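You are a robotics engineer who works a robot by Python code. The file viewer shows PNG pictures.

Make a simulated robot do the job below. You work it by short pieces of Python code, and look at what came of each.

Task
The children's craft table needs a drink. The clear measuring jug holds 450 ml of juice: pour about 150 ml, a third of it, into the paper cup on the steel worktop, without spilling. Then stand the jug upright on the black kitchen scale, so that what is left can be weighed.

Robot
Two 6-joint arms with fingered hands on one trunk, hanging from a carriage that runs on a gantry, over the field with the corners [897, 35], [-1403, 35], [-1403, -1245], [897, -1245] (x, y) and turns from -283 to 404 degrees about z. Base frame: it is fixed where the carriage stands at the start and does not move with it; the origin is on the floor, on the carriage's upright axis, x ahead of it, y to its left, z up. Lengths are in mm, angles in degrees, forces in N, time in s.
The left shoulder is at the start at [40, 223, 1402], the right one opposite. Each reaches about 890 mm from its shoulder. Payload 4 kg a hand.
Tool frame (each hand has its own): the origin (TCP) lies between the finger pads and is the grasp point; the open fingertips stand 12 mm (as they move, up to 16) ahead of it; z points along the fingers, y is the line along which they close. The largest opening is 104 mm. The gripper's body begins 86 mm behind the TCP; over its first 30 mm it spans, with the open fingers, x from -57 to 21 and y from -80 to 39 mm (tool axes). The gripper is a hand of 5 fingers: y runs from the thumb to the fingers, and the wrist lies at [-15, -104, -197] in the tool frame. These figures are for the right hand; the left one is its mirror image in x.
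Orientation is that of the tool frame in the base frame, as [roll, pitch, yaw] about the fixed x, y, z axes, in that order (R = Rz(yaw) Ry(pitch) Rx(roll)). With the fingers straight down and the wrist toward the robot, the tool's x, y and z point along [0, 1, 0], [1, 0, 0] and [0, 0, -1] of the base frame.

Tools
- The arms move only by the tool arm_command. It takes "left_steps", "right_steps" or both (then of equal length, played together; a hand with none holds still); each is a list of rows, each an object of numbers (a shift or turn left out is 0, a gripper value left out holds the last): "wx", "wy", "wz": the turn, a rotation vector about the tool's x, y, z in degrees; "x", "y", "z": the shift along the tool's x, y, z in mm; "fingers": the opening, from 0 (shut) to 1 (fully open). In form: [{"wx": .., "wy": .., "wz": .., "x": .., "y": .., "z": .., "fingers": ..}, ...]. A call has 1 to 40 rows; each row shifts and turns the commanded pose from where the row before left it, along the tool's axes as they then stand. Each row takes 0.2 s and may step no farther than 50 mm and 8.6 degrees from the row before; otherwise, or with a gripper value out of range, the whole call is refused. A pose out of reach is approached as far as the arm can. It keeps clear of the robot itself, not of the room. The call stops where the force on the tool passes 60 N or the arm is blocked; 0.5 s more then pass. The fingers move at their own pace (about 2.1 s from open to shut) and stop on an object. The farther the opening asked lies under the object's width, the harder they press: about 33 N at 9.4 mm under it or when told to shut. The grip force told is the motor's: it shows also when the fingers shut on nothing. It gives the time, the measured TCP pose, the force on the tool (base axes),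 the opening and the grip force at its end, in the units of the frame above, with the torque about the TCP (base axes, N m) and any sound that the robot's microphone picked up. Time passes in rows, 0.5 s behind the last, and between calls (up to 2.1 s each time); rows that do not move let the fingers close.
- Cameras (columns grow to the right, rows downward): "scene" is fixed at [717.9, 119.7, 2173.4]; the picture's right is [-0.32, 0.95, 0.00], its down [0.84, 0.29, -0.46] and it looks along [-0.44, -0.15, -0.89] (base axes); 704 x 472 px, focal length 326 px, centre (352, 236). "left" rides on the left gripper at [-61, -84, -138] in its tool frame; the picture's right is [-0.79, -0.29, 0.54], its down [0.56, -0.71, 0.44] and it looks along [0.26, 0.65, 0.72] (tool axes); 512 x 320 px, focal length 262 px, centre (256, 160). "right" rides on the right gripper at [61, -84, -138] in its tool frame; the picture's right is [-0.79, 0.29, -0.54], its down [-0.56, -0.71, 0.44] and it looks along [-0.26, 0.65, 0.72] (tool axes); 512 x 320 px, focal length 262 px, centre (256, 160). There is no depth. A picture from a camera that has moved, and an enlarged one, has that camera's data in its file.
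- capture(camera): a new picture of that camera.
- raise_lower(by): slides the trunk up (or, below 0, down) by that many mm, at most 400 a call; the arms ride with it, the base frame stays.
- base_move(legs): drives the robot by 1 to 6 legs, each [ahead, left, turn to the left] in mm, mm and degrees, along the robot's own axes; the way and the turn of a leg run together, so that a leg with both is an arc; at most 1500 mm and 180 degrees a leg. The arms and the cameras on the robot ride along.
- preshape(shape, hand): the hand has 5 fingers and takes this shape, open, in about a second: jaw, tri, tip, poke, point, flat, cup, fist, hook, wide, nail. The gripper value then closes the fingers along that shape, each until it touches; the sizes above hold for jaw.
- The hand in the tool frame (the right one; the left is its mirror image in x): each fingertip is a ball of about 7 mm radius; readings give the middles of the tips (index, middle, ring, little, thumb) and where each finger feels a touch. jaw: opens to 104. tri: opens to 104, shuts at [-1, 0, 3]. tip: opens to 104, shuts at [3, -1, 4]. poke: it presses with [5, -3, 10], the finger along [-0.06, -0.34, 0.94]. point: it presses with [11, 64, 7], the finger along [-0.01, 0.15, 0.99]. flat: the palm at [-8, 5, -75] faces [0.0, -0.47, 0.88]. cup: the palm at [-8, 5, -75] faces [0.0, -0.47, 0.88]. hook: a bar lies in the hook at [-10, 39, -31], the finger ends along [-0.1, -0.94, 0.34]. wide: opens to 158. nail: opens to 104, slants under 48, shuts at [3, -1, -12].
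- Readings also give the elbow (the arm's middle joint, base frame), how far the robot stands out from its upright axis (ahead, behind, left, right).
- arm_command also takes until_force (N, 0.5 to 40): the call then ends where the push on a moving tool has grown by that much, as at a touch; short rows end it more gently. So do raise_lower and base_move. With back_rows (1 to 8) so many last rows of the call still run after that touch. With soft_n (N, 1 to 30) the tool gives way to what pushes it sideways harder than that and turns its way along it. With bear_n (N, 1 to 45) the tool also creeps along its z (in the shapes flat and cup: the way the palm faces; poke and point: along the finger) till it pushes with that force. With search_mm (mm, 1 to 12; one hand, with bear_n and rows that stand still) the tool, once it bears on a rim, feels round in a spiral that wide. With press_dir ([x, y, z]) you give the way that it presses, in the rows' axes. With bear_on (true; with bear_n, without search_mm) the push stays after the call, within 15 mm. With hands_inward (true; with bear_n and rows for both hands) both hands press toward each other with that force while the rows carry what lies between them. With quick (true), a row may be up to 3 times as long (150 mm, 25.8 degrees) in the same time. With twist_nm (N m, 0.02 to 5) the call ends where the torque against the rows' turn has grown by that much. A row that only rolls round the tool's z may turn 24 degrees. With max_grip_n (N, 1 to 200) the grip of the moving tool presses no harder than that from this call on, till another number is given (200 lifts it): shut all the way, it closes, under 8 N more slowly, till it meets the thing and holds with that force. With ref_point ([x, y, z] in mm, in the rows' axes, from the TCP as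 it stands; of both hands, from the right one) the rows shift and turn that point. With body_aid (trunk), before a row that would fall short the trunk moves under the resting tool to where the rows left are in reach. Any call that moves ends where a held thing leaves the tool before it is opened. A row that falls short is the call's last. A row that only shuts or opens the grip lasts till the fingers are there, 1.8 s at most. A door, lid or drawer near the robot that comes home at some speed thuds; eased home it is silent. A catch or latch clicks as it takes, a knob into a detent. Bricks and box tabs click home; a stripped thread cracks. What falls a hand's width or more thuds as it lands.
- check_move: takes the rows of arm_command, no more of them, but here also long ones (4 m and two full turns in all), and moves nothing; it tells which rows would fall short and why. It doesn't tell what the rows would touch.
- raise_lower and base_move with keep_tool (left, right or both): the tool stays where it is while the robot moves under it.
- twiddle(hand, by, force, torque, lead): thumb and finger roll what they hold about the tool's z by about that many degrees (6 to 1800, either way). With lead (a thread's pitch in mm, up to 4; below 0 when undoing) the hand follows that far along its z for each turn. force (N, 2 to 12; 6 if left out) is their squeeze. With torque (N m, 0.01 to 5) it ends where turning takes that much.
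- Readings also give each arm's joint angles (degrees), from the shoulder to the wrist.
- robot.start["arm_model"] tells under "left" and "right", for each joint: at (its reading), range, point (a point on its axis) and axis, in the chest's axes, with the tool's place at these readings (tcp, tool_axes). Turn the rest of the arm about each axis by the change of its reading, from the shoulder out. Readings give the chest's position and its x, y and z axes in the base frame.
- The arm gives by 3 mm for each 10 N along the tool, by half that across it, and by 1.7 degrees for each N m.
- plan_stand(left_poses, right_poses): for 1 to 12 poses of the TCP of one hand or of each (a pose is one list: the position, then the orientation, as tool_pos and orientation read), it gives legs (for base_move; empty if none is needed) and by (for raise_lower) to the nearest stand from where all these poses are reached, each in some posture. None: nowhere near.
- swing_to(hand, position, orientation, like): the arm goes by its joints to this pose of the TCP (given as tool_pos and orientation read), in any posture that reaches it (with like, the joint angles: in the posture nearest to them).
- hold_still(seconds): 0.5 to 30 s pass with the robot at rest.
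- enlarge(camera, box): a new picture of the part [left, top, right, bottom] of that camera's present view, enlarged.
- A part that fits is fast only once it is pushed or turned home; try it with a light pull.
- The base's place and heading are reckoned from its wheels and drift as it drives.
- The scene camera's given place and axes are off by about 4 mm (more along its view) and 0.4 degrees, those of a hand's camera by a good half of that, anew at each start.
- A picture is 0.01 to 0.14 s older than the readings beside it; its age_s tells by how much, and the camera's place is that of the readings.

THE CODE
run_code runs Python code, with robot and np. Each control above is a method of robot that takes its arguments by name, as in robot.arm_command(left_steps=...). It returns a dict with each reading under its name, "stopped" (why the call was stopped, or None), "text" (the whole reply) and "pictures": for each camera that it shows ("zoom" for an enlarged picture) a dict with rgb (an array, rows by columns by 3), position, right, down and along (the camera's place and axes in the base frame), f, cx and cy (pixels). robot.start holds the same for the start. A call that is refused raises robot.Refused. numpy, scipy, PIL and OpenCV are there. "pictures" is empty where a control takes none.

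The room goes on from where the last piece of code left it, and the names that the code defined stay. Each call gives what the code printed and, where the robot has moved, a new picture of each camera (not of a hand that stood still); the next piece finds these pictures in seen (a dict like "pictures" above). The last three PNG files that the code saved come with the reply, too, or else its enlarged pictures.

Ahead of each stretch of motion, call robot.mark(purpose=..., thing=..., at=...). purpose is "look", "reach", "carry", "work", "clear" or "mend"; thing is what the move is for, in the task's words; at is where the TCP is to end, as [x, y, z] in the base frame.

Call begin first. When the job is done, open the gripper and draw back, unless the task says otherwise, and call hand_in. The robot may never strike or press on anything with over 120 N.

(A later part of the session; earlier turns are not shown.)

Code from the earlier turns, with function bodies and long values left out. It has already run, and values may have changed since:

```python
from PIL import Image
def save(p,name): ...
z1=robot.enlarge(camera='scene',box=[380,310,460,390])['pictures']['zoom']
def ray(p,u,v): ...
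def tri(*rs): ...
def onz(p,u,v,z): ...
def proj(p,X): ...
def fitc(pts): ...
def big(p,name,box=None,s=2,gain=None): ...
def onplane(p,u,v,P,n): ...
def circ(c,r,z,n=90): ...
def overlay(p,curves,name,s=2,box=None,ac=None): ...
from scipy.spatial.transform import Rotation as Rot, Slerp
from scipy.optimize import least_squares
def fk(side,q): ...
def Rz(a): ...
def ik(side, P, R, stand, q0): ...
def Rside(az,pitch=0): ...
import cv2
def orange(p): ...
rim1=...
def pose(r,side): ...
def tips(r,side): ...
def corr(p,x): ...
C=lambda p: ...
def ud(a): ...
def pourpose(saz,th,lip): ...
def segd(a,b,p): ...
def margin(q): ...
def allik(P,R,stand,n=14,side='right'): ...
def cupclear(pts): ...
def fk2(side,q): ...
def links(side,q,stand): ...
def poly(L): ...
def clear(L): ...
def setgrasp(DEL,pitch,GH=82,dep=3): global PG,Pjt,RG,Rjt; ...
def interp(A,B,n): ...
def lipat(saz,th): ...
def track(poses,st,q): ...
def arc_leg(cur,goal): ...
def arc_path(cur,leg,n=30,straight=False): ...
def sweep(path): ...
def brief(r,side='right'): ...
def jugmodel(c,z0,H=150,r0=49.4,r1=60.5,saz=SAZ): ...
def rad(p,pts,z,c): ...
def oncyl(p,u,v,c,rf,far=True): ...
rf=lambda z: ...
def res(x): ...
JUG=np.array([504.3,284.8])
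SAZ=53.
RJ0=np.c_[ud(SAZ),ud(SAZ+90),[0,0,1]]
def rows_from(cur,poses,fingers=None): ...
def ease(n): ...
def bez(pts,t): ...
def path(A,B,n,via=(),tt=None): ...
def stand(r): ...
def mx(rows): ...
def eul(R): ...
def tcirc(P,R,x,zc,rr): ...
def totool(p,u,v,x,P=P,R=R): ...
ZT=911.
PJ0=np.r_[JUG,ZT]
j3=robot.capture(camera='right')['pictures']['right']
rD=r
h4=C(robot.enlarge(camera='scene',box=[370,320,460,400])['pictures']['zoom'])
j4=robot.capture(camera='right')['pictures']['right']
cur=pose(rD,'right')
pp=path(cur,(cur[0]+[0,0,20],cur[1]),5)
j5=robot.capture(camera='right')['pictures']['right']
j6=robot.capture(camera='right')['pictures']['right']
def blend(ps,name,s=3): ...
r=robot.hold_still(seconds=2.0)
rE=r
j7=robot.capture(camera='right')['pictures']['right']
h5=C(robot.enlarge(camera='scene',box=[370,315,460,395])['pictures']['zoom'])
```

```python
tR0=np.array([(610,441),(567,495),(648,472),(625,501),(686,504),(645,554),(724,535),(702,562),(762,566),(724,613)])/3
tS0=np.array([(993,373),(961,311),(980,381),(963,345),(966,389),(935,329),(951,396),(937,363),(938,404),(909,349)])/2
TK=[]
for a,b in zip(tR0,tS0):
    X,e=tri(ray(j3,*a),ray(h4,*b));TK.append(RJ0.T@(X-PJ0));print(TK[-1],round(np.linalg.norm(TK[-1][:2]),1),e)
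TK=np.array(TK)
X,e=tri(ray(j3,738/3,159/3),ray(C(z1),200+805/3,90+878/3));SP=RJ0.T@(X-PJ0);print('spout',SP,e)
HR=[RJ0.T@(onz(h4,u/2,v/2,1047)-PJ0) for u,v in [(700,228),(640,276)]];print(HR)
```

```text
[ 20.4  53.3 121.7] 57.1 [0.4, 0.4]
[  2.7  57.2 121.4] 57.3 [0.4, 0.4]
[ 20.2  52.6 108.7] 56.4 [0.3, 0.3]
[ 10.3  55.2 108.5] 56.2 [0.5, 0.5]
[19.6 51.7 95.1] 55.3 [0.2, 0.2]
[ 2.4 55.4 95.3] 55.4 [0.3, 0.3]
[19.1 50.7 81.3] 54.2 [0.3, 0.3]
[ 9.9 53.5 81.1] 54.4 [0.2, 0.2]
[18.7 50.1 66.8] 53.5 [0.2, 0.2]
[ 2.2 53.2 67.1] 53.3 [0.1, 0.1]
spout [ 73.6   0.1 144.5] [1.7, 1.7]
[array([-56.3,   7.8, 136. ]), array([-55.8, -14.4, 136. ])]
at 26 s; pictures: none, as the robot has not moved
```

```python
tR1=np.array([(602,486),(564,540),(641,513),(619,544),(680,540),(644,590),(719,567),(699,596),(758,595)])/3
tS1=np.array([(1006,375),(973,314),(990,387),(974,352),(975,400),(943,342),(958,413),(943,380),(942,426),(913,372)])/2
rimS1=np.array([(720,200),(800,182),(900,204),(980,271),(1031,355),(651,265),(660,519),(706,570),(771,614)])/2
SP=np.array([73.,0,144.5])
def jw(x,PJ,RJ): return PJ+x[:3],Rot.from_rotvec(np.radians(x[3:6])).as_matrix()@RJ
def rimres(p,pts,PJ,RJ,r=60.,z=144.5):
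    out=[]
    for u,v in pts:
        X=RJ.T@(onplane_(p,u,v,PJ+RJ[:,2]*z,RJ[:,2])-PJ);out.append(np.hypot(X[0],X[1])-r)
    return np.array(out)
def onplane_(p,u,v,P,n):
    o,d=ray(p,u,v);return o+d*((np.array(P)-o)@n)/(d@n)
print('rim check standing',rimres(C(z1),rim1,PJ0,RJ0))
def resj(x):
    PJ,RJ=jw(x,PJ0,RJ0)
    return np.r_[(proj(j7,TK[:9]@RJ.T+PJ)-tR1).ravel()*.9,(proj(h5,TK@RJ.T+PJ)-tS1).ravel()*.6,
       (proj(j7,RJ@SP+PJ)-np.array([680,215])/3)*.7,(proj(j7,RJ@np.array([-50,-33,144.5])+PJ)-np.array([257,778])/3)*0,
       rimres(h5,rimS1[:6],PJ,RJ,59.5)*.5,rimres(h5,rimS1[6:],PJ,RJ,58.5)*.5]
s=least_squares(resj,np.zeros(6));print(s.x,s.fun)
PJ,RJ=jw(s.x,PJ0,RJ0)
print('tilt',np.degrees(np.arccos(RJ[2,2])),RJ.round(3).tolist(),PJ)
P,R=pose(rE,'right')
RTJ=R.T@RJ;PTJ=R.T@(PJ-P);print('jug in tool',PTJ,RTJ.round(3).tolist(),'axis at x=0',PTJ+RTJ[:,2]*(-PTJ[0]/RTJ[0,2]))
def jcurves(PJ,RJ): 
    return [circ((0,0),49.5,0)@RJ.T+PJ,circ((0,0),60,144.5)@RJ.T+PJ,np.vstack([TK,SP])@RJ.T+PJ]
overlay(j7,jcurves(PJ,RJ),'o1.png',s=3,ac=0.2);overlay(h5,jcurves(PJ,RJ),'o2.png',s=2)
```

```text
rim check standing [-1.4 -0.9 -1.  -1.5 -1.7 -1.9 -1.8 -0.9  0.   0.5  1.6  3.3  3.7  2.7]
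[-0.9 -3.3 15.1 -0.7 -6.2  0.5] [-0.1 -0.2  0.2 -0.1 -0.2 -0.4  0.3 -0.8 -0.1 -0.2 -0.2  0.1 -0.1 -0.1  0.2 -0.6  0.2 -0.3 -0.4 -0.3 -0.6 -0.2  0.1  0.  -0.4  0.2 -0.3 -0.  -0.3 -0.1 -0.
 -0.  -0.1  0.1  0.2  0.  -0.3 -0.1  0.3  1.3  0.  -0.   0.4  0.4  0.3 -0.7 -0.8 -0.3  0.3  0.2  0.4]
tilt 6.266992303177313 [[0.591, -0.799, -0.109], [0.805, 0.594, 0.012], [0.055, -0.094, 0.994]] [503.4 281.5 926.1]
jug in tool [-81.   -0.4   6.7] [[0.001, -0.005, 1.0], [0.887, 0.463, 0.001], [-0.463, 0.887, 0.005]] axis at x=0 [ 0.  -0.3  7.1]
at 26 s; pictures: o1.png, o2.png
```

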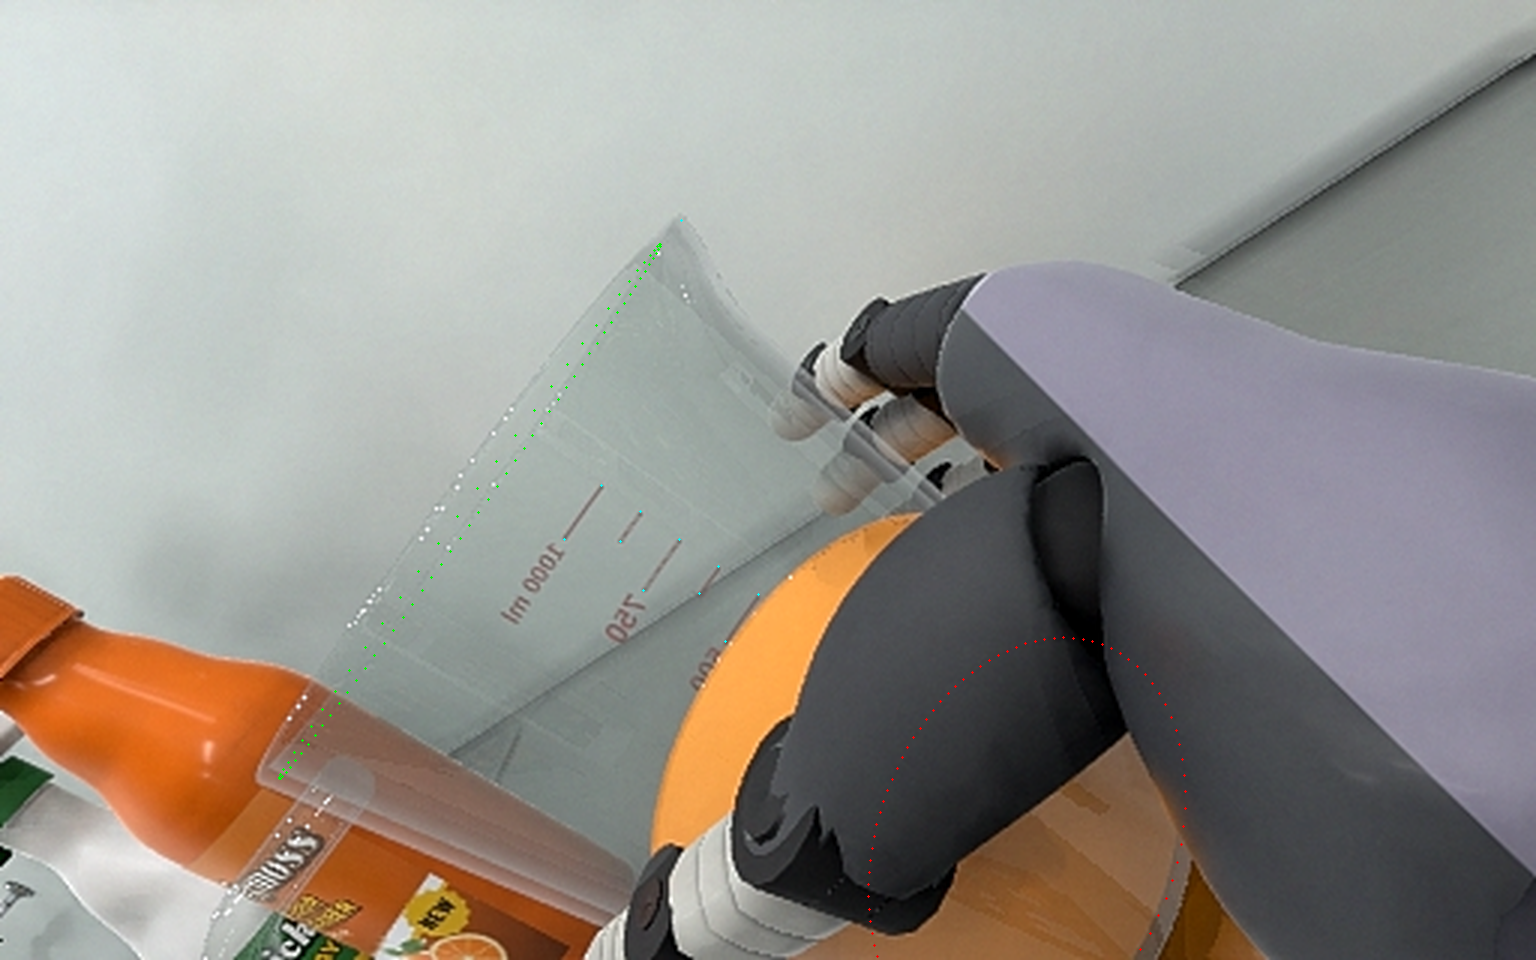

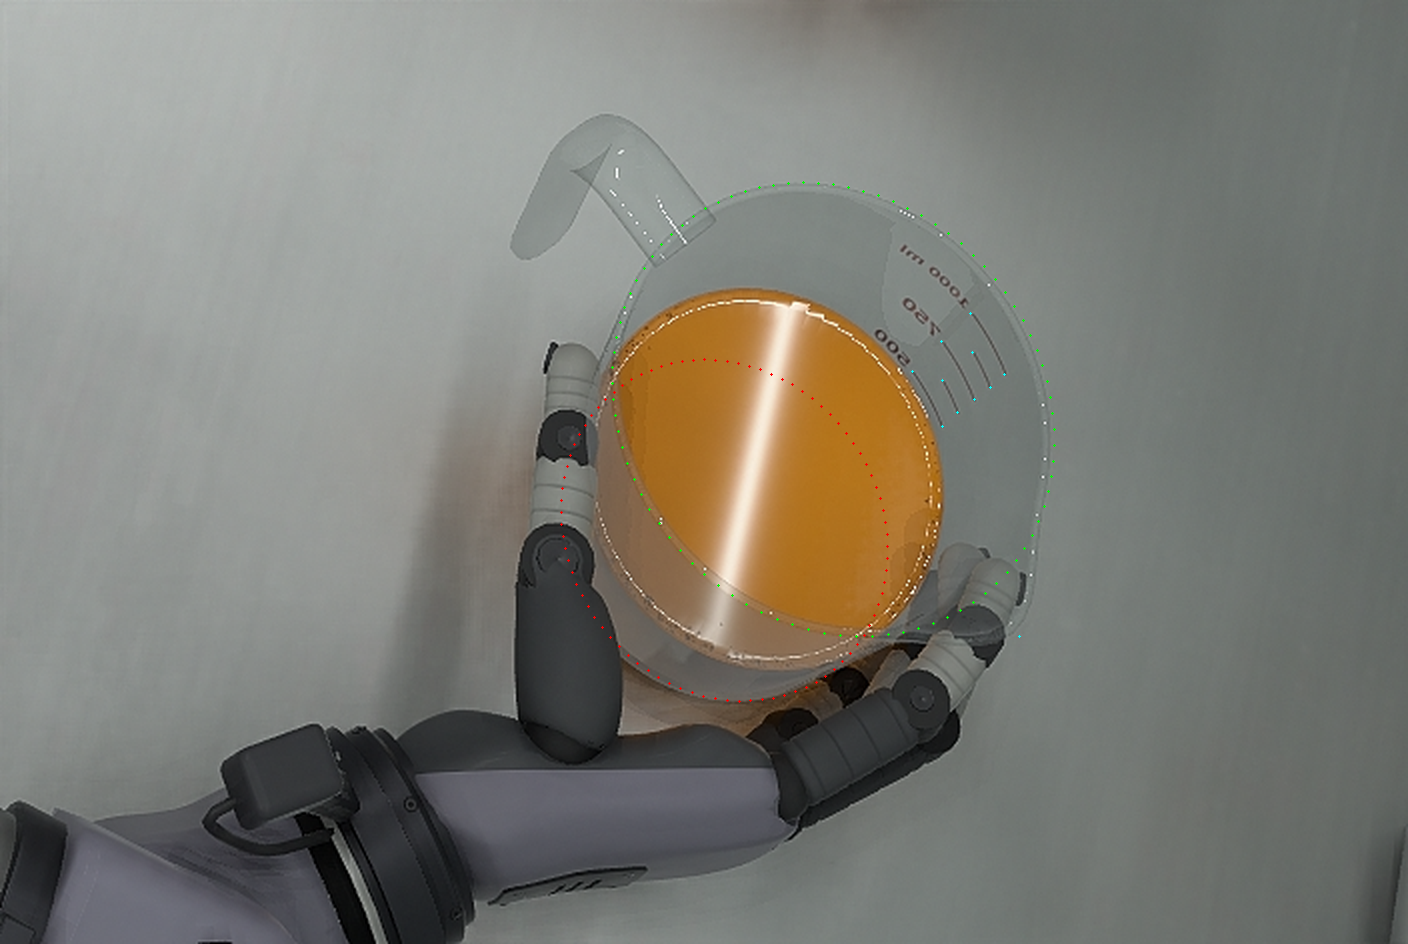

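```python
def curvedist(p,curve,pts):
    q=proj(p,curve);out=[]
    for a in pts:
        d=q[1:]-q[:-1];t=np.clip(((a-q[:-1])*d).sum(1)/(d*d).sum(1),0,1);e=q[:-1]+t[:,None]*d-a
        out.append(np.linalg.norm(e,axis=1).min())
    return np.array(out)
def arc(r,z,a0,a1,n=40):
    t=np.radians(np.linspace(a0,a1,n));return np.c_[r*np.cos(t),r*np.sin(t),np.full(n,z)]
nearR=np.array([(512,408),(472,459),(437,511),(380,586),(350,625),(297,708)])/3
farR=np.array([(556,396),(495,485),(447,548)])/3
def resj2(x):
    PJ,RJ=jw(x,PJ0,RJ0)
    return np.r_[resj(x),curvedist(j7,arc(58.5,144.5,-170,-20)@RJ.T+PJ,nearR)*.7,curvedist(j7,arc(58.5,144.5,20,160)@RJ.T+PJ,farR)*.7]
s=least_squares(resj2,s.x);print(s.x,s.fun)
PJ,RJ=jw(s.x,PJ0,RJ0);print('tilt',np.degrees(np.arccos(RJ[2,2])))
RTJ=R.T@RJ;PTJ=R.T@(PJ-P);print('jug in tool',PTJ,RTJ.round(3).tolist(),'lip in tool',PTJ+RTJ@SP)
overlay(j7,jcurves(PJ,RJ),'o1.png',s=3,ac=0.2)
# volume model
g=np.mgrid[-75:75:1.,-60:60:1.,3:144.5:1.].reshape(3,-1).T+.5
ang=np.abs(np.degrees(np.arctan2(g[:,1],g[:,0])))
rin=52.1+.07*(g[:,2]-67);bul=14*np.clip((g[:,2]-105)/39.5,0,1)**1.7*np.exp(-(ang/18)**2)
VOX=g[np.hypot(g[:,0],g[:,1])<rin+bul]
def keep(th,lip=(71.5,144.5)):
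    n=np.array([-np.sin(np.radians(th)),0,np.cos(np.radians(th))]);return ((VOX-[lip[0],0,lip[1]])@n<0).sum()/1000
print([(z,(VOX[:,2]<z).sum()//1000) for z in (67,95,121.5)])
for th in range(46,68,2): print(th,round(keep(th)),round(keep(th,(57.5,144.5))))
```

```text
[ 0.  -5.4 16.9 -2.  -6.7  0.7] [-0.2 -0.6 -0.  -0.6 -0.4 -0.7  0.1 -1.1 -0.4 -0.3 -0.5 -0.1 -0.3 -0.1 -0.1 -0.6 -0.  -0.   0.1 -0.2 -0.2 -0.2  0.2  0.1 -0.3  0.2 -0.5  0.  -0.5 -0.1 -0.5
  0.  -0.6  0.2 -0.6  0.1 -1.1 -0.1  0.   0.6  0.  -0.   0.6  0.3  0.1 -1.1 -1.3  0.2  1.   0.8  0.8  0.1  0.2  0.4  0.2  0.7  0.4  0.7  0.2  0.5]
tilt 6.944878509436088
jug in tool [-79.4  -2.4   5.2] [[-0.012, -0.024, 1.0], [0.888, 0.459, 0.022], [-0.46, 0.888, 0.016]] lip in tool [ 64.1  65.6 -26. ]
[(67, np.int64(500)), (95, np.int64(748)), (121.5, np.int64(995))]
46 549 682
48 505 646
50 458 607
52 410 567
54 362 522
56 316 477
58 271 431
60 230 387
62 192 344
64 156 303
66 123 263
at 26 s; pictures: o1.png
```

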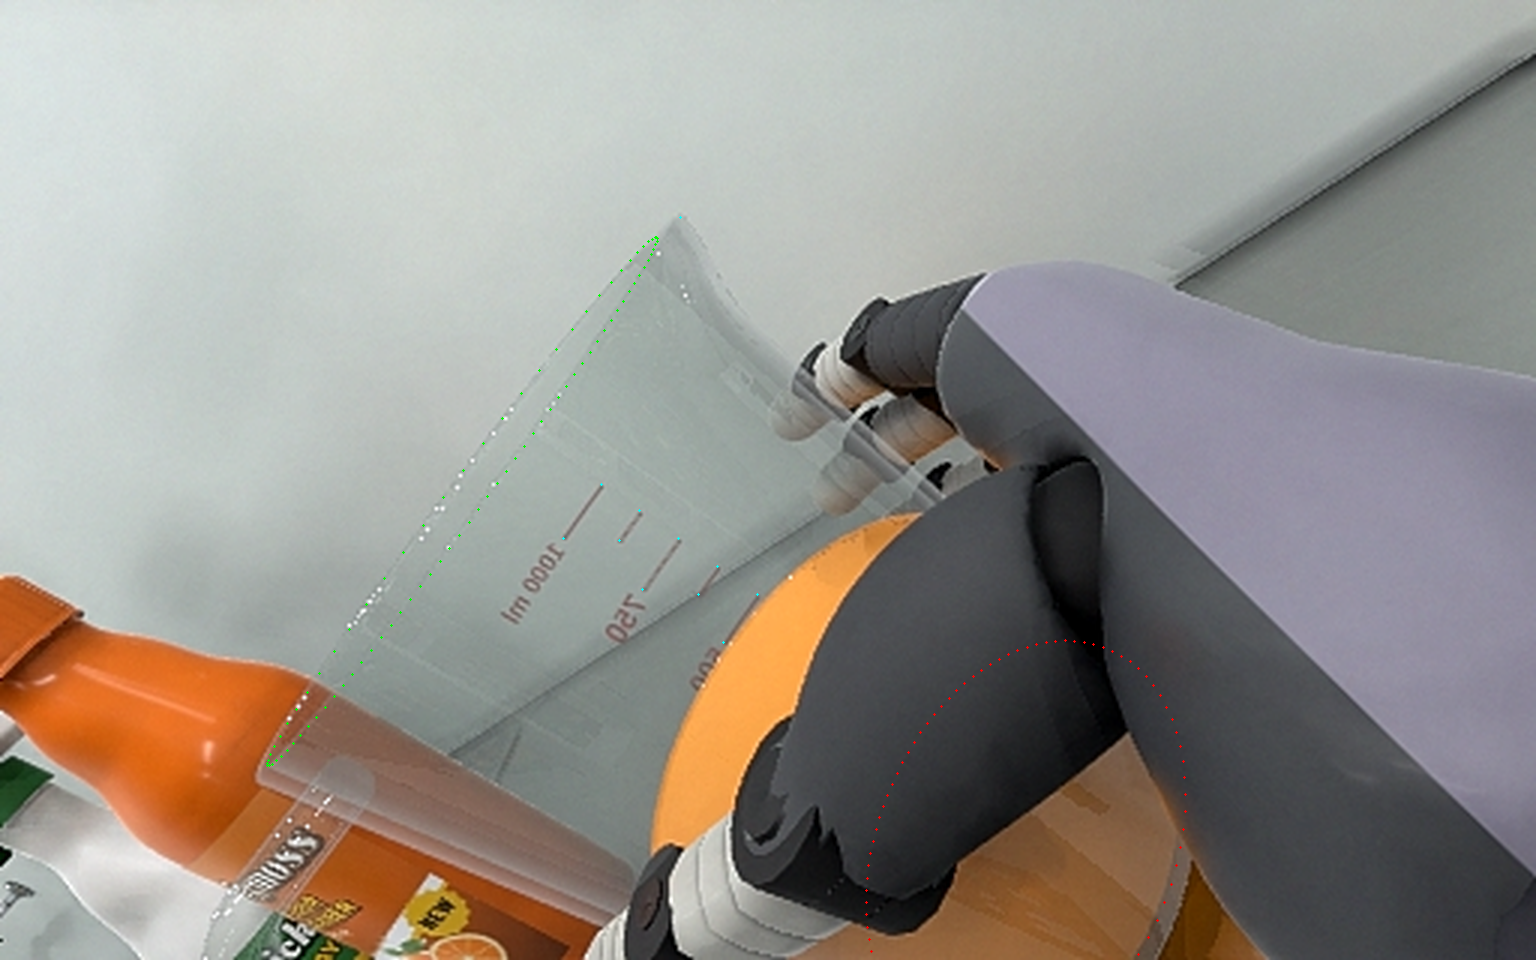

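```python
CUP=np.array([729.5,15.]);CUPZ=1026.
def jugR(saz,th): return np.c_[ud(saz),ud(saz+90),[0,0,1]]@Rot.from_euler('y',th,degrees=True).as_matrix()
def tool_for(saz,th,lip):
    RJ=jugR(saz,th);PJ=np.array(lip)-RJ@SP;R=RJ@RTJ.T;return PJ-R@PTJ,R
out=np.array([(20,-100),(45,-85),(63,-57),(74,-36),(76,-15),(73,3),(67,12)],float)
out=np.vstack([np.linspace(a,b,5) for a,b in zip(out[:-1],out[1:])])
HANDP=np.array([[x,y,z] for x in np.linspace(-62,22,12) for y,z in out])
JUGP=np.vstack([circ((0,0),49+.07*z,z,60) for z in np.linspace(0,144,25)]+[np.array([[56.5+16.5*((z-105)/39.5)**1.7,0,z] for z in np.linspace(105,144.5,12)])])
def cupgap(P,R,cup=None):
    cup=CUP if cup is None else cup
    res=[]
    for X in (HANDP@R.T+P,(JUGP@RTJ.T+PTJ)@R.T+P):
        rr=np.linalg.norm(X[:,:2]-cup,axis=1);res.append(round(np.hypot(np.maximum(rr-45,0),np.maximum(X[:,2]-CUPZ,0)).min()))
    return res
for back,hgt in [(15,30),(15,35),(20,30),(20,25),(12,35)]:
    print(back,hgt,[cupgap(*tool_for(53,th,np.r_[CUP,CUPZ+hgt]-back*ud(53))) for th in (44,48,52,56,62)])
print(tool_for(53,50,np.r_[CUP,CUPZ+32]-18*ud(53))[0])
```

```text
15 30 [[0, 16], [0, 19], [0, 22], [0, 25], [1, 29]]
15 35 [[0, 20], [0, 23], [0, 26], [1, 29], [4, 33]]
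20 30 [[0, 19], [0, 22], [1, 25], [3, 27], [6, 30]]
20 25 [[0, 15], [0, 18], [1, 20], [3, 22], [6, 25]]
12 35 [[0, 18], [0, 21], [0, 25], [1, 28], [4, 32]]
[ 666.1  -78.1 1069.3]
at 26 s; pictures: none, as the robot has not moved
```

```python
P,R=pose(rE,'right')
ix=np.array([totool(h5,u/2,v/2,13,P,R) for u,v in [(800,828),(860,785),(925,735),(948,705),(985,675),(1003,645),(1018,605),(1022,575)]])
print(ix,(ix-PTJ)@RTJ)
md=np.array([totool(h5,u/2,v/2,-10,P,R) for u,v in [(935,752),(958,733)]]);print(md,(md-PTJ)@RTJ)
print('tip',totool(h5,995/2,581/2,11.7,P,R))
def dens(a,n=5): return np.vstack([np.linspace(p,q,n) for p,q in zip(a[:-1],a[1:])])
o=dens(ix[:,1:])
# finger as a round bar of 9 mm radius inside this outline
cen=np.array([-2,5.]);inw=(cen-o)/np.linalg.norm(cen-o,axis=1)[:,None]
HANDP=np.vstack([np.c_[np.full(len(o),x0+9*np.sin(a)),o+inw*9*(1-np.cos(a))-inw*e] for x0,e in((13.5,0),(-10,4),(-31,0),(-53,-4)) for a in np.radians([-45,0,30,60,90])])
for back,hgt in [(15,35),(15,40),(20,30),(20,35),(20,40),(23,32)]:
    print(back,hgt,[cupgap(*tool_for(53,th,np.r_[CUP,CUPZ+hgt]-back*ud(53))) for th in (44,48,52,56,62)])
```

```text
[[ 13.   36.2 -84.9]
 [ 13.   46.9 -67.3]
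 [ 13.   58.4 -47.1]
 [ 13.   61.5 -36.9]
 [ 13.   68.  -24.8]
 [ 13.   69.9 -15. ]
 [ 13.   70.2  -3.1]
 [ 13.   68.6   5. ]] [[ 74.6 -64.6  91.8]
 [ 76.  -44.   92.4]
 [ 76.9 -20.7  92.9]
 [ 75.  -10.3  93.1]
 [ 75.2   3.4  93.5]
 [ 72.4  13.   93.7]
 [ 67.2  23.7  93.8]
 [ 62.1  30.2  94. ]]
[[-10.   66.1 -43.6]
 [-10.   70.2 -36. ]] [[ 82.5 -13.6  70.1]
 [ 82.6  -4.9  70.4]]
tip [11.7 62.7  0.5]
15 35 [[2, 20], [5, 23], [8, 26], [11, 29], [16, 33]]
15 40 [[4, 24], [8, 27], [11, 30], [15, 34], [20, 38]]
20 30 [[6, 19], [9, 22], [11, 25], [13, 27], [17, 30]]
20 35 [[7, 23], [9, 26], [12, 29], [15, 32], [20, 35]]
20 40 [[9, 27], [12, 30], [15, 33], [19, 36], [23, 40]]
23 32 [[9, 23], [12, 25], [14, 28], [17, 30], [21, 32]]
at 26 s; pictures: none, as the robot has not moved
```

```python
cur=pose(rE,'right')
Rlev=jugR(53,0)@RTJ.T
UP=(np.array([cur[0][0]+5,cur[0][1]-10,1135.]),Rlev)
pp=path(cur,UP,10)
tr=track(pp,stand(rE),np.array(rE['right_joint angles']));print([clear(t[2]) for t in tr],tr[-1][0],max(t[1] for t in tr))
robot.mark(purpose='carry',thing='measuring jug',at=[660,-86,1135])
r=robot.arm_command(right_steps=rows_from(cur,pp));brief(r)
assert not r['stopped'] and r['right_grip_force']>25 and r['right_ft_force'][2]<-4.5
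j8=robot.capture(camera='right')['pictures']['right']
P,R=pose(r,'right');d=np.array([660,-86])-P[:2]
r=robot.base_move(legs=[[float(d[1]),float(-d[0]),0]]);brief(r);rF=r
j9=robot.capture(camera='right')['pictures']['right']
blend([j7,j8,j9],'o1.png')
```

```text
[(43, 55), (42, 63), (41, 74), (42, 87), (45, 100), (49, 114), (55, 126), (61, 137), (66, 146), (70, 152)] [  5.5  15.5   0.   92.6  99.2 -43.    9.7] 1.5451049290949846e-11
{'stopped': None, 'clock': 28.4, 'right_tool_pos': [504.9, 270.9, 1138.7], 'right_orientation': [53.4, -88.4, -63.4], 'right_ft_force': [0.1, 0.5, -5.9], 'right_moment': [0.0, -0.04, -0.03], 'right_grip_width': 104.0, 'right_grip_force': 33.5, 'right_shape': 'wide', 'right_fingertips': [[11.7, 64.4, -1.4], [-9.2, 58.7, 5.5], [-31.0, 57.2, 1.0], [-53.8, 52.4, -17.4], [1.1, -62.3, 0.8]], 'right_touch': [[12.7, 56.3, -24.2], [-9.8, 53.7, 4.0], [-30.6, 51.9, 0.0], [-52.2, 45.6, -20.0], [1.3, -53.9, -11.8]], 'right_joint angles': [5.6, 15.1, 0.0, 93.0, 98.2, -42.9, 10.5], 'right_elbow': [669.2, -181.2, 1160.0], "right joints allow a turn about the tool's z of": [130.0, -70.0], 'robot x, y, heading': [355.6, -281.6, 90.0], 'chest position': [356.8, -284.4, 1489.4]}
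{'stopped': None, 'clock': 31.5, 'right_tool_pos': [654.1, -85.9, 1136.6], 'right_orientation': [53.1, -88.4, -62.9], 'right_ft_force': [0.2, -0.7, -6.1], 'right_moment': [0.0, -0.04, -0.03], 'right_grip_width': 104.0, 'right_grip_force': 32.7, 'right_shape': 'wide', 'right_fingertips': [[11.7, 64.4, -1.4], [-10.6, 57.5, 4.9], [-30.8, 56.2, 1.9], [-54.2, 50.3, -15.8], [1.9, -61.4, 0.3]], 'right_touch': [[12.9, 56.1, -23.8], [-10.2, 53.3, 3.2], [-29.4, 52.1, 0.2], [-53.5, 44.8, -19.8], [3.1, -54.6, -12.3]], 'right_joint angles': [5.6, 15.1, 0.0, 92.9, 98.3, -42.9, 10.4], 'right_elbow': [822.8, -542.0, 1161.7], 'robot x, y, heading': [508.6, -644.0, 90.2], 'chest position': [509.0, -644.9, 1489.0]}
at 31 s; pictures: scene, right, left, o1.png
```

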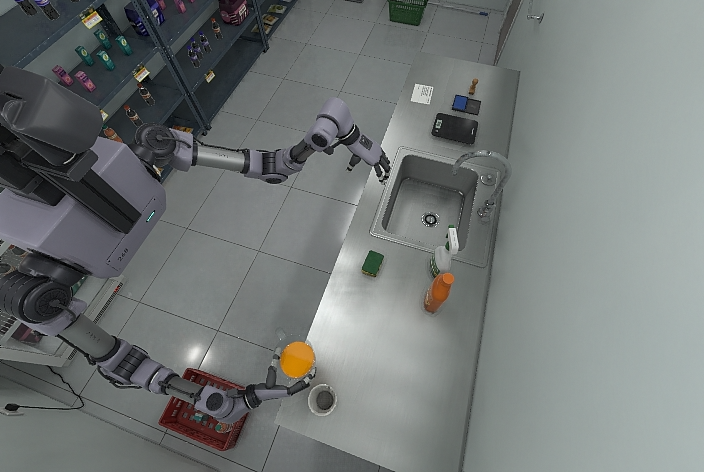

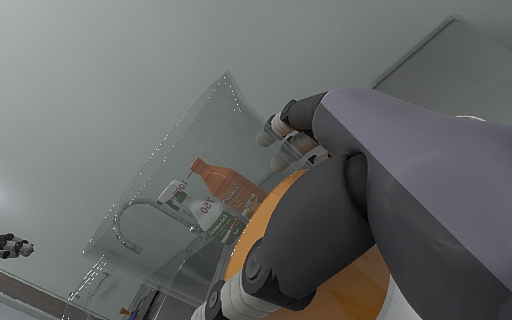

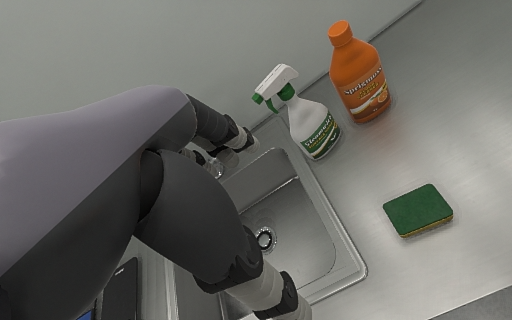

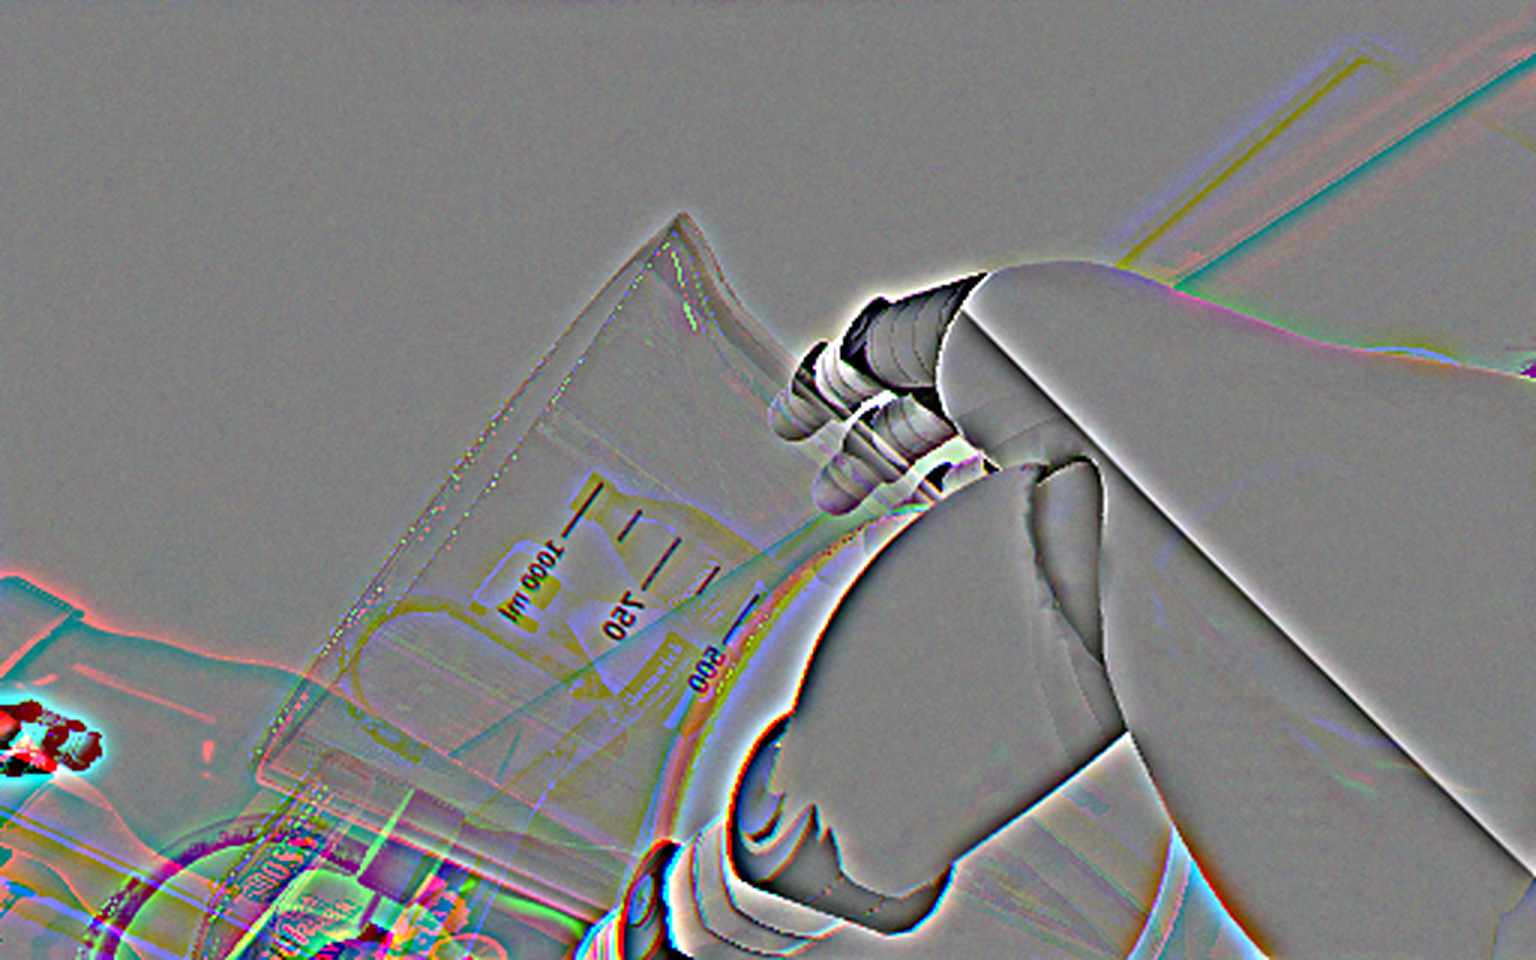

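```python
r=robot.hold_still(seconds=4.0);brief(r);rF=r;W0=r['right_mean force'][2]
def jugpose(r):
    P,R=pose(r,'right');return P+R@PTJ,R@RTJ
h6=C(robot.enlarge(camera='scene',box=[250,325,355,425])['pictures']['zoom'])
overlay(h6,jcurves(*jugpose(rF))+[circ(CUP,44.8,CUPZ),tips(rF,'right')],'o1.png',s=2)
sc2=C(robot.enlarge(camera='scene',box=[415,95,495,155])['pictures']['zoom']);overlay(sc2,[],'o2.png',s=2)
cup0=C(robot.enlarge(camera='scene',box=[282,370,362,430])['pictures']['zoom'])
j10=robot.capture(camera='right')['pictures']['right'];overlay(j10,jcurves(*jugpose(rF))+[circ(CUP,44.8,CUPZ)],'o3.png',s=3,ac=.2)
```

```text
{'stopped': None, 'clock': 35.5, 'right_tool_pos': [654.1, -86.0, 1136.6], 'right_orientation': [53.1, -88.4, -62.9], 'right_ft_force': [-0.2, 0.7, -6.3], 'right_mean force': [0.03, -0.02, -6.2], 'right_moment': [0.01, -0.01, 0.01], 'right_grip_width': 104.0, 'right_grip_force': 33.0, 'right_shape': 'wide', 'right_fingertips': [[11.7, 64.4, -1.4], [-9.7, 58.0, 5.0], [-30.8, 56.2, 1.9], [-54.2, 50.3, -15.8], [0.9, -61.4, 0.7]], 'right_touch': [[13.1, 56.0, -23.9], [-9.9, 54.0, 4.4], [-29.6, 52.1, -0.3], [-52.7, 44.6, -20.2], [1.4, -54.8, -11.1]], 'right_joint angles': [5.6, 15.1, 0.0, 92.9, 98.3, -42.9, 10.4], 'right_elbow': [822.8, -542.0, 1161.7], 'robot x, y, heading': [508.7, -644.1, 90.2], 'chest position': [509.0, -645.0, 1489.0]}
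at 35 s; pictures: scene, o1.png, o2.png, o3.png
```

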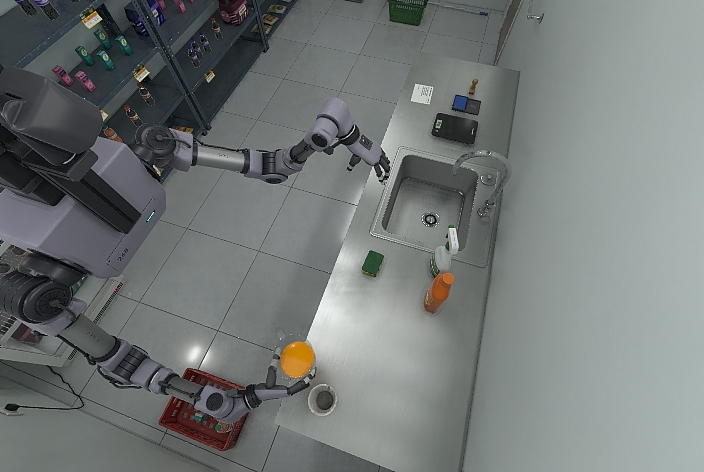

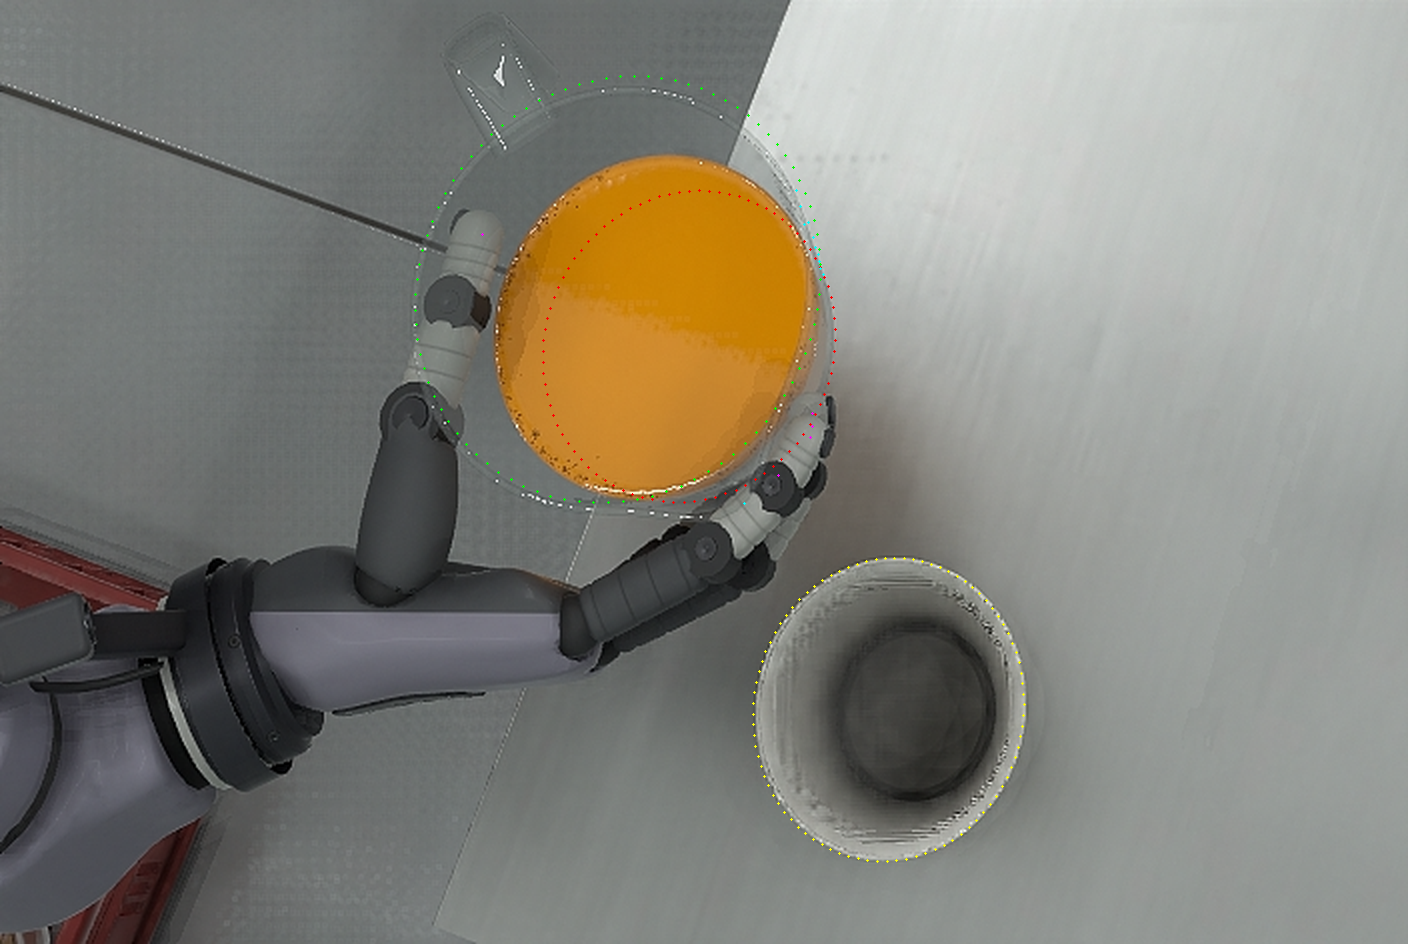

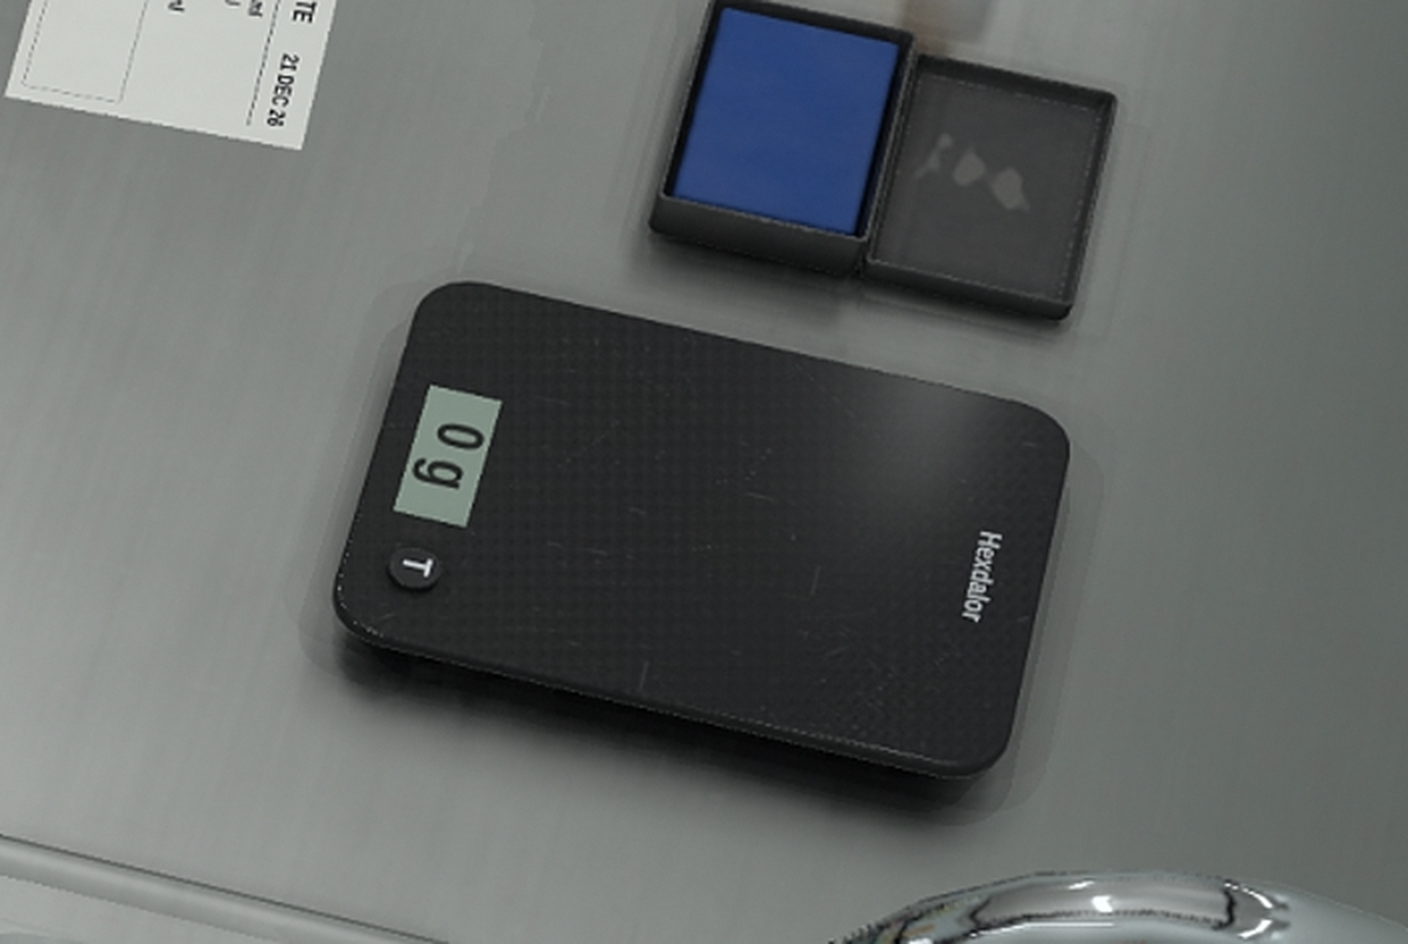

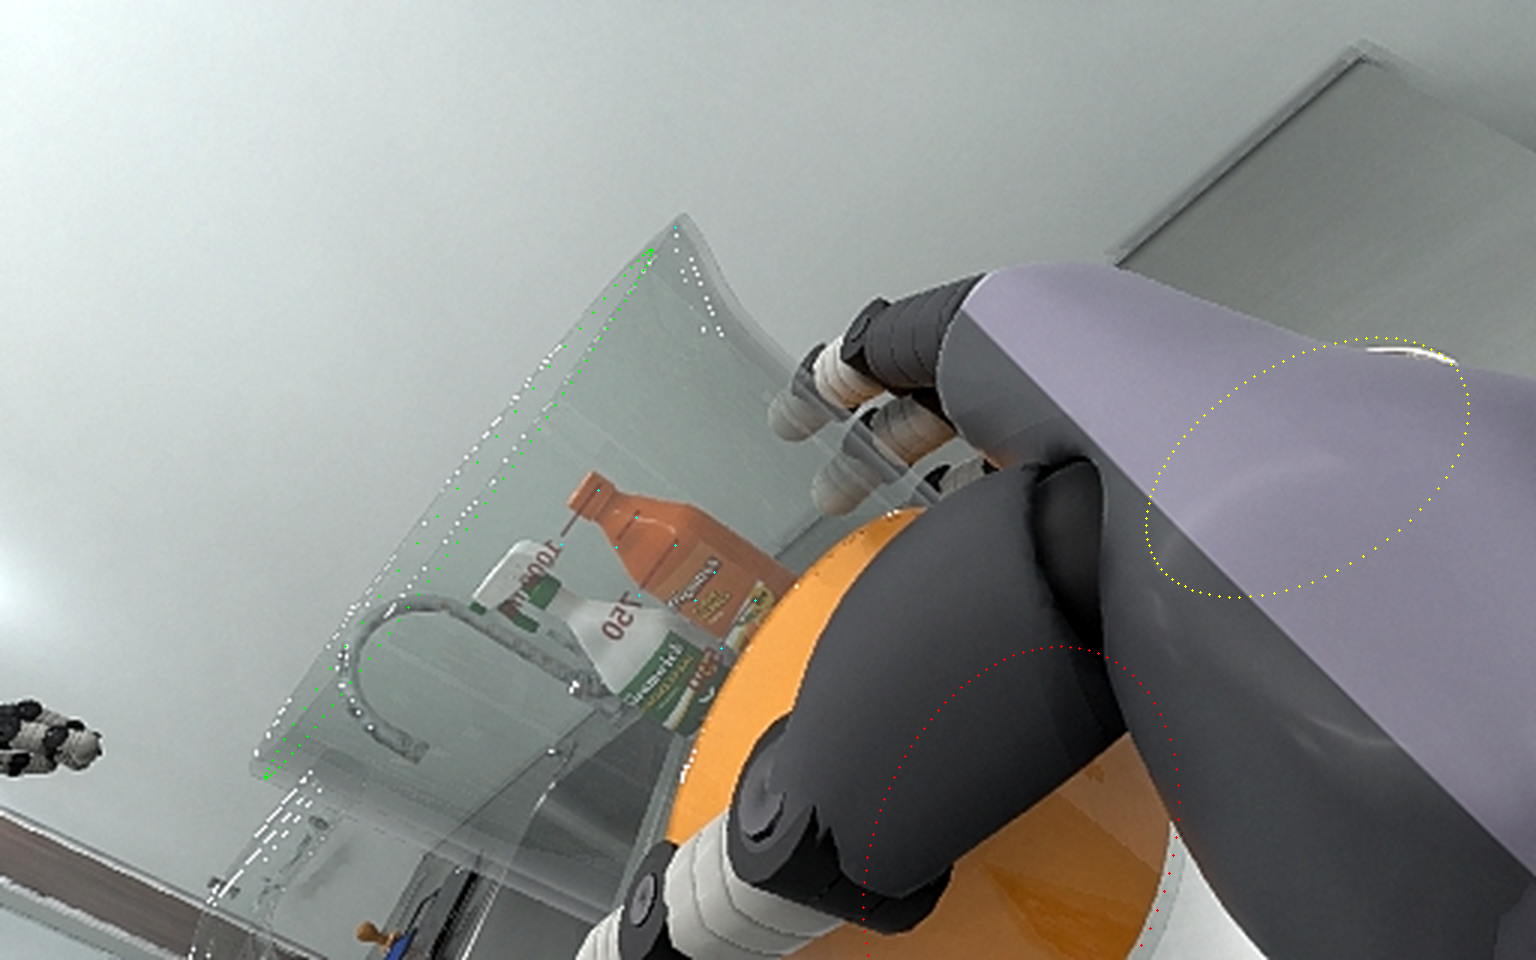

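```python
CUPR=CUP-np.array([3.5,0.])   # cup in the robot's reckoned frame
def lipfor(th,cup=None):
    cup=CUPR if cup is None else cup
    back=np.interp(th,[40,50,60],[26,20,18]);hg=np.interp(th,[40,50,60],[46,37,32])
    return np.r_[cup,CUPZ+hg]-back*ud(53)
cur=pose(rF,'right');T45=tool_for(53,45,lipfor(45))
pp=path(cur,T45,15,via=[(cur[0]+T45[0])/2-10*ud(53)+[0,0,8]])
print([cupgap(P,R,CUPR) for P,R in pp])
tr=track(pp+[tool_for(53,th,lipfor(th)) for th in (55,65)],stand(rF),np.array(rF['right_joint angles']));print([clear(t[2]) for t in tr][-3:],tr[-1][0],max(t[1] for t in tr))
rows=rows_from(cur,pp);ck=robot.check_move(right_steps=rows)['text'];print(ck,mx(rows))
assert 'fall short' not in ck and min(min(cupgap(P,R,CUPR)) for P,R in pp)>=12
robot.mark(purpose='work',thing='pour juice from the measuring jug into the paper cup',at=tool_for(53,57,lipfor(57))[0].tolist())
r=robot.arm_command(right_steps=rows);brief(r);rG=r
h7=C(robot.enlarge(camera='scene',box=[260,335,355,425])['pictures']['zoom'])
overlay(h7,[c+[3.5,0,0] for c in jcurves(*jugpose(rG))]+[circ(CUP,44.8,CUPZ)],'o1.png',s=2)
j11=robot.capture(camera='right')['pictures']['right'];overlay(j11,jcurves(*jugpose(rG))+[circ(CUPR,44.8,CUPZ)],'o2.png',s=3,ac=.2)
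```

```text
[[51, 46], [47, 47], [43, 48], [40, 51], [38, 55], [37, 57], [37, 58], [35, 58], [33, 56], [27, 52], [23, 48], [22, 43], [19, 38], [15, 34], [13, 31]]
[(125, 108), (125, 118), (128, 132)] [  6.5  12.9   0.   86.7  89.2 -49.3  75.5] 5.118021697724194e-13
every row is in reach
right fingertips at the last pose, as now bent (base frame): [[668.0, -26.0, 1040.0], [652.0, -41.0, 1030.0], [646.0, -55.0, 1016.0], [652.0, -76.0, 996.0], [660.0, -131.0, 1110.0]] (np.float64(6.083610090843602), np.float64(3.9706356903042384))
{'stopped': None, 'clock': 39.7, 'right_tool_pos': [660.1, -82.8, 1070.6], 'right_orientation': [-61.4, -45.8, 51.2], 'right_ft_force': [-0.4, -0.6, -7.0], 'right_moment': [0.12, -0.1, -0.01], 'right_grip_width': 104.1, 'right_grip_force': 33.0, 'right_shape': 'wide', 'right_fingertips': [[11.7, 64.4, -1.4], [-9.7, 58.0, 5.0], [-30.8, 57.4, 1.0], [-54.2, 50.3, -15.8], [0.9, -61.4, 0.7]], 'right_touch': [[12.8, 56.9, -23.5], [-9.7, 54.6, 4.7], [-30.1, 51.9, 0.3], [-52.7, 45.9, -20.0], [2.6, -53.7, -11.0]], 'right_joint angles': [6.6, 12.5, 0.0, 81.4, 96.0, -47.0, 46.9], 'right_elbow': [805.4, -536.4, 1159.0], "right joints allow a turn about the tool's z of": [90.0, -60.0], 'robot x, y, heading': [508.7, -644.1, 90.2], 'chest position': [509.0, -645.0, 1489.0]}
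at 41 s; pictures: scene, right, o1.png, o2.png
```

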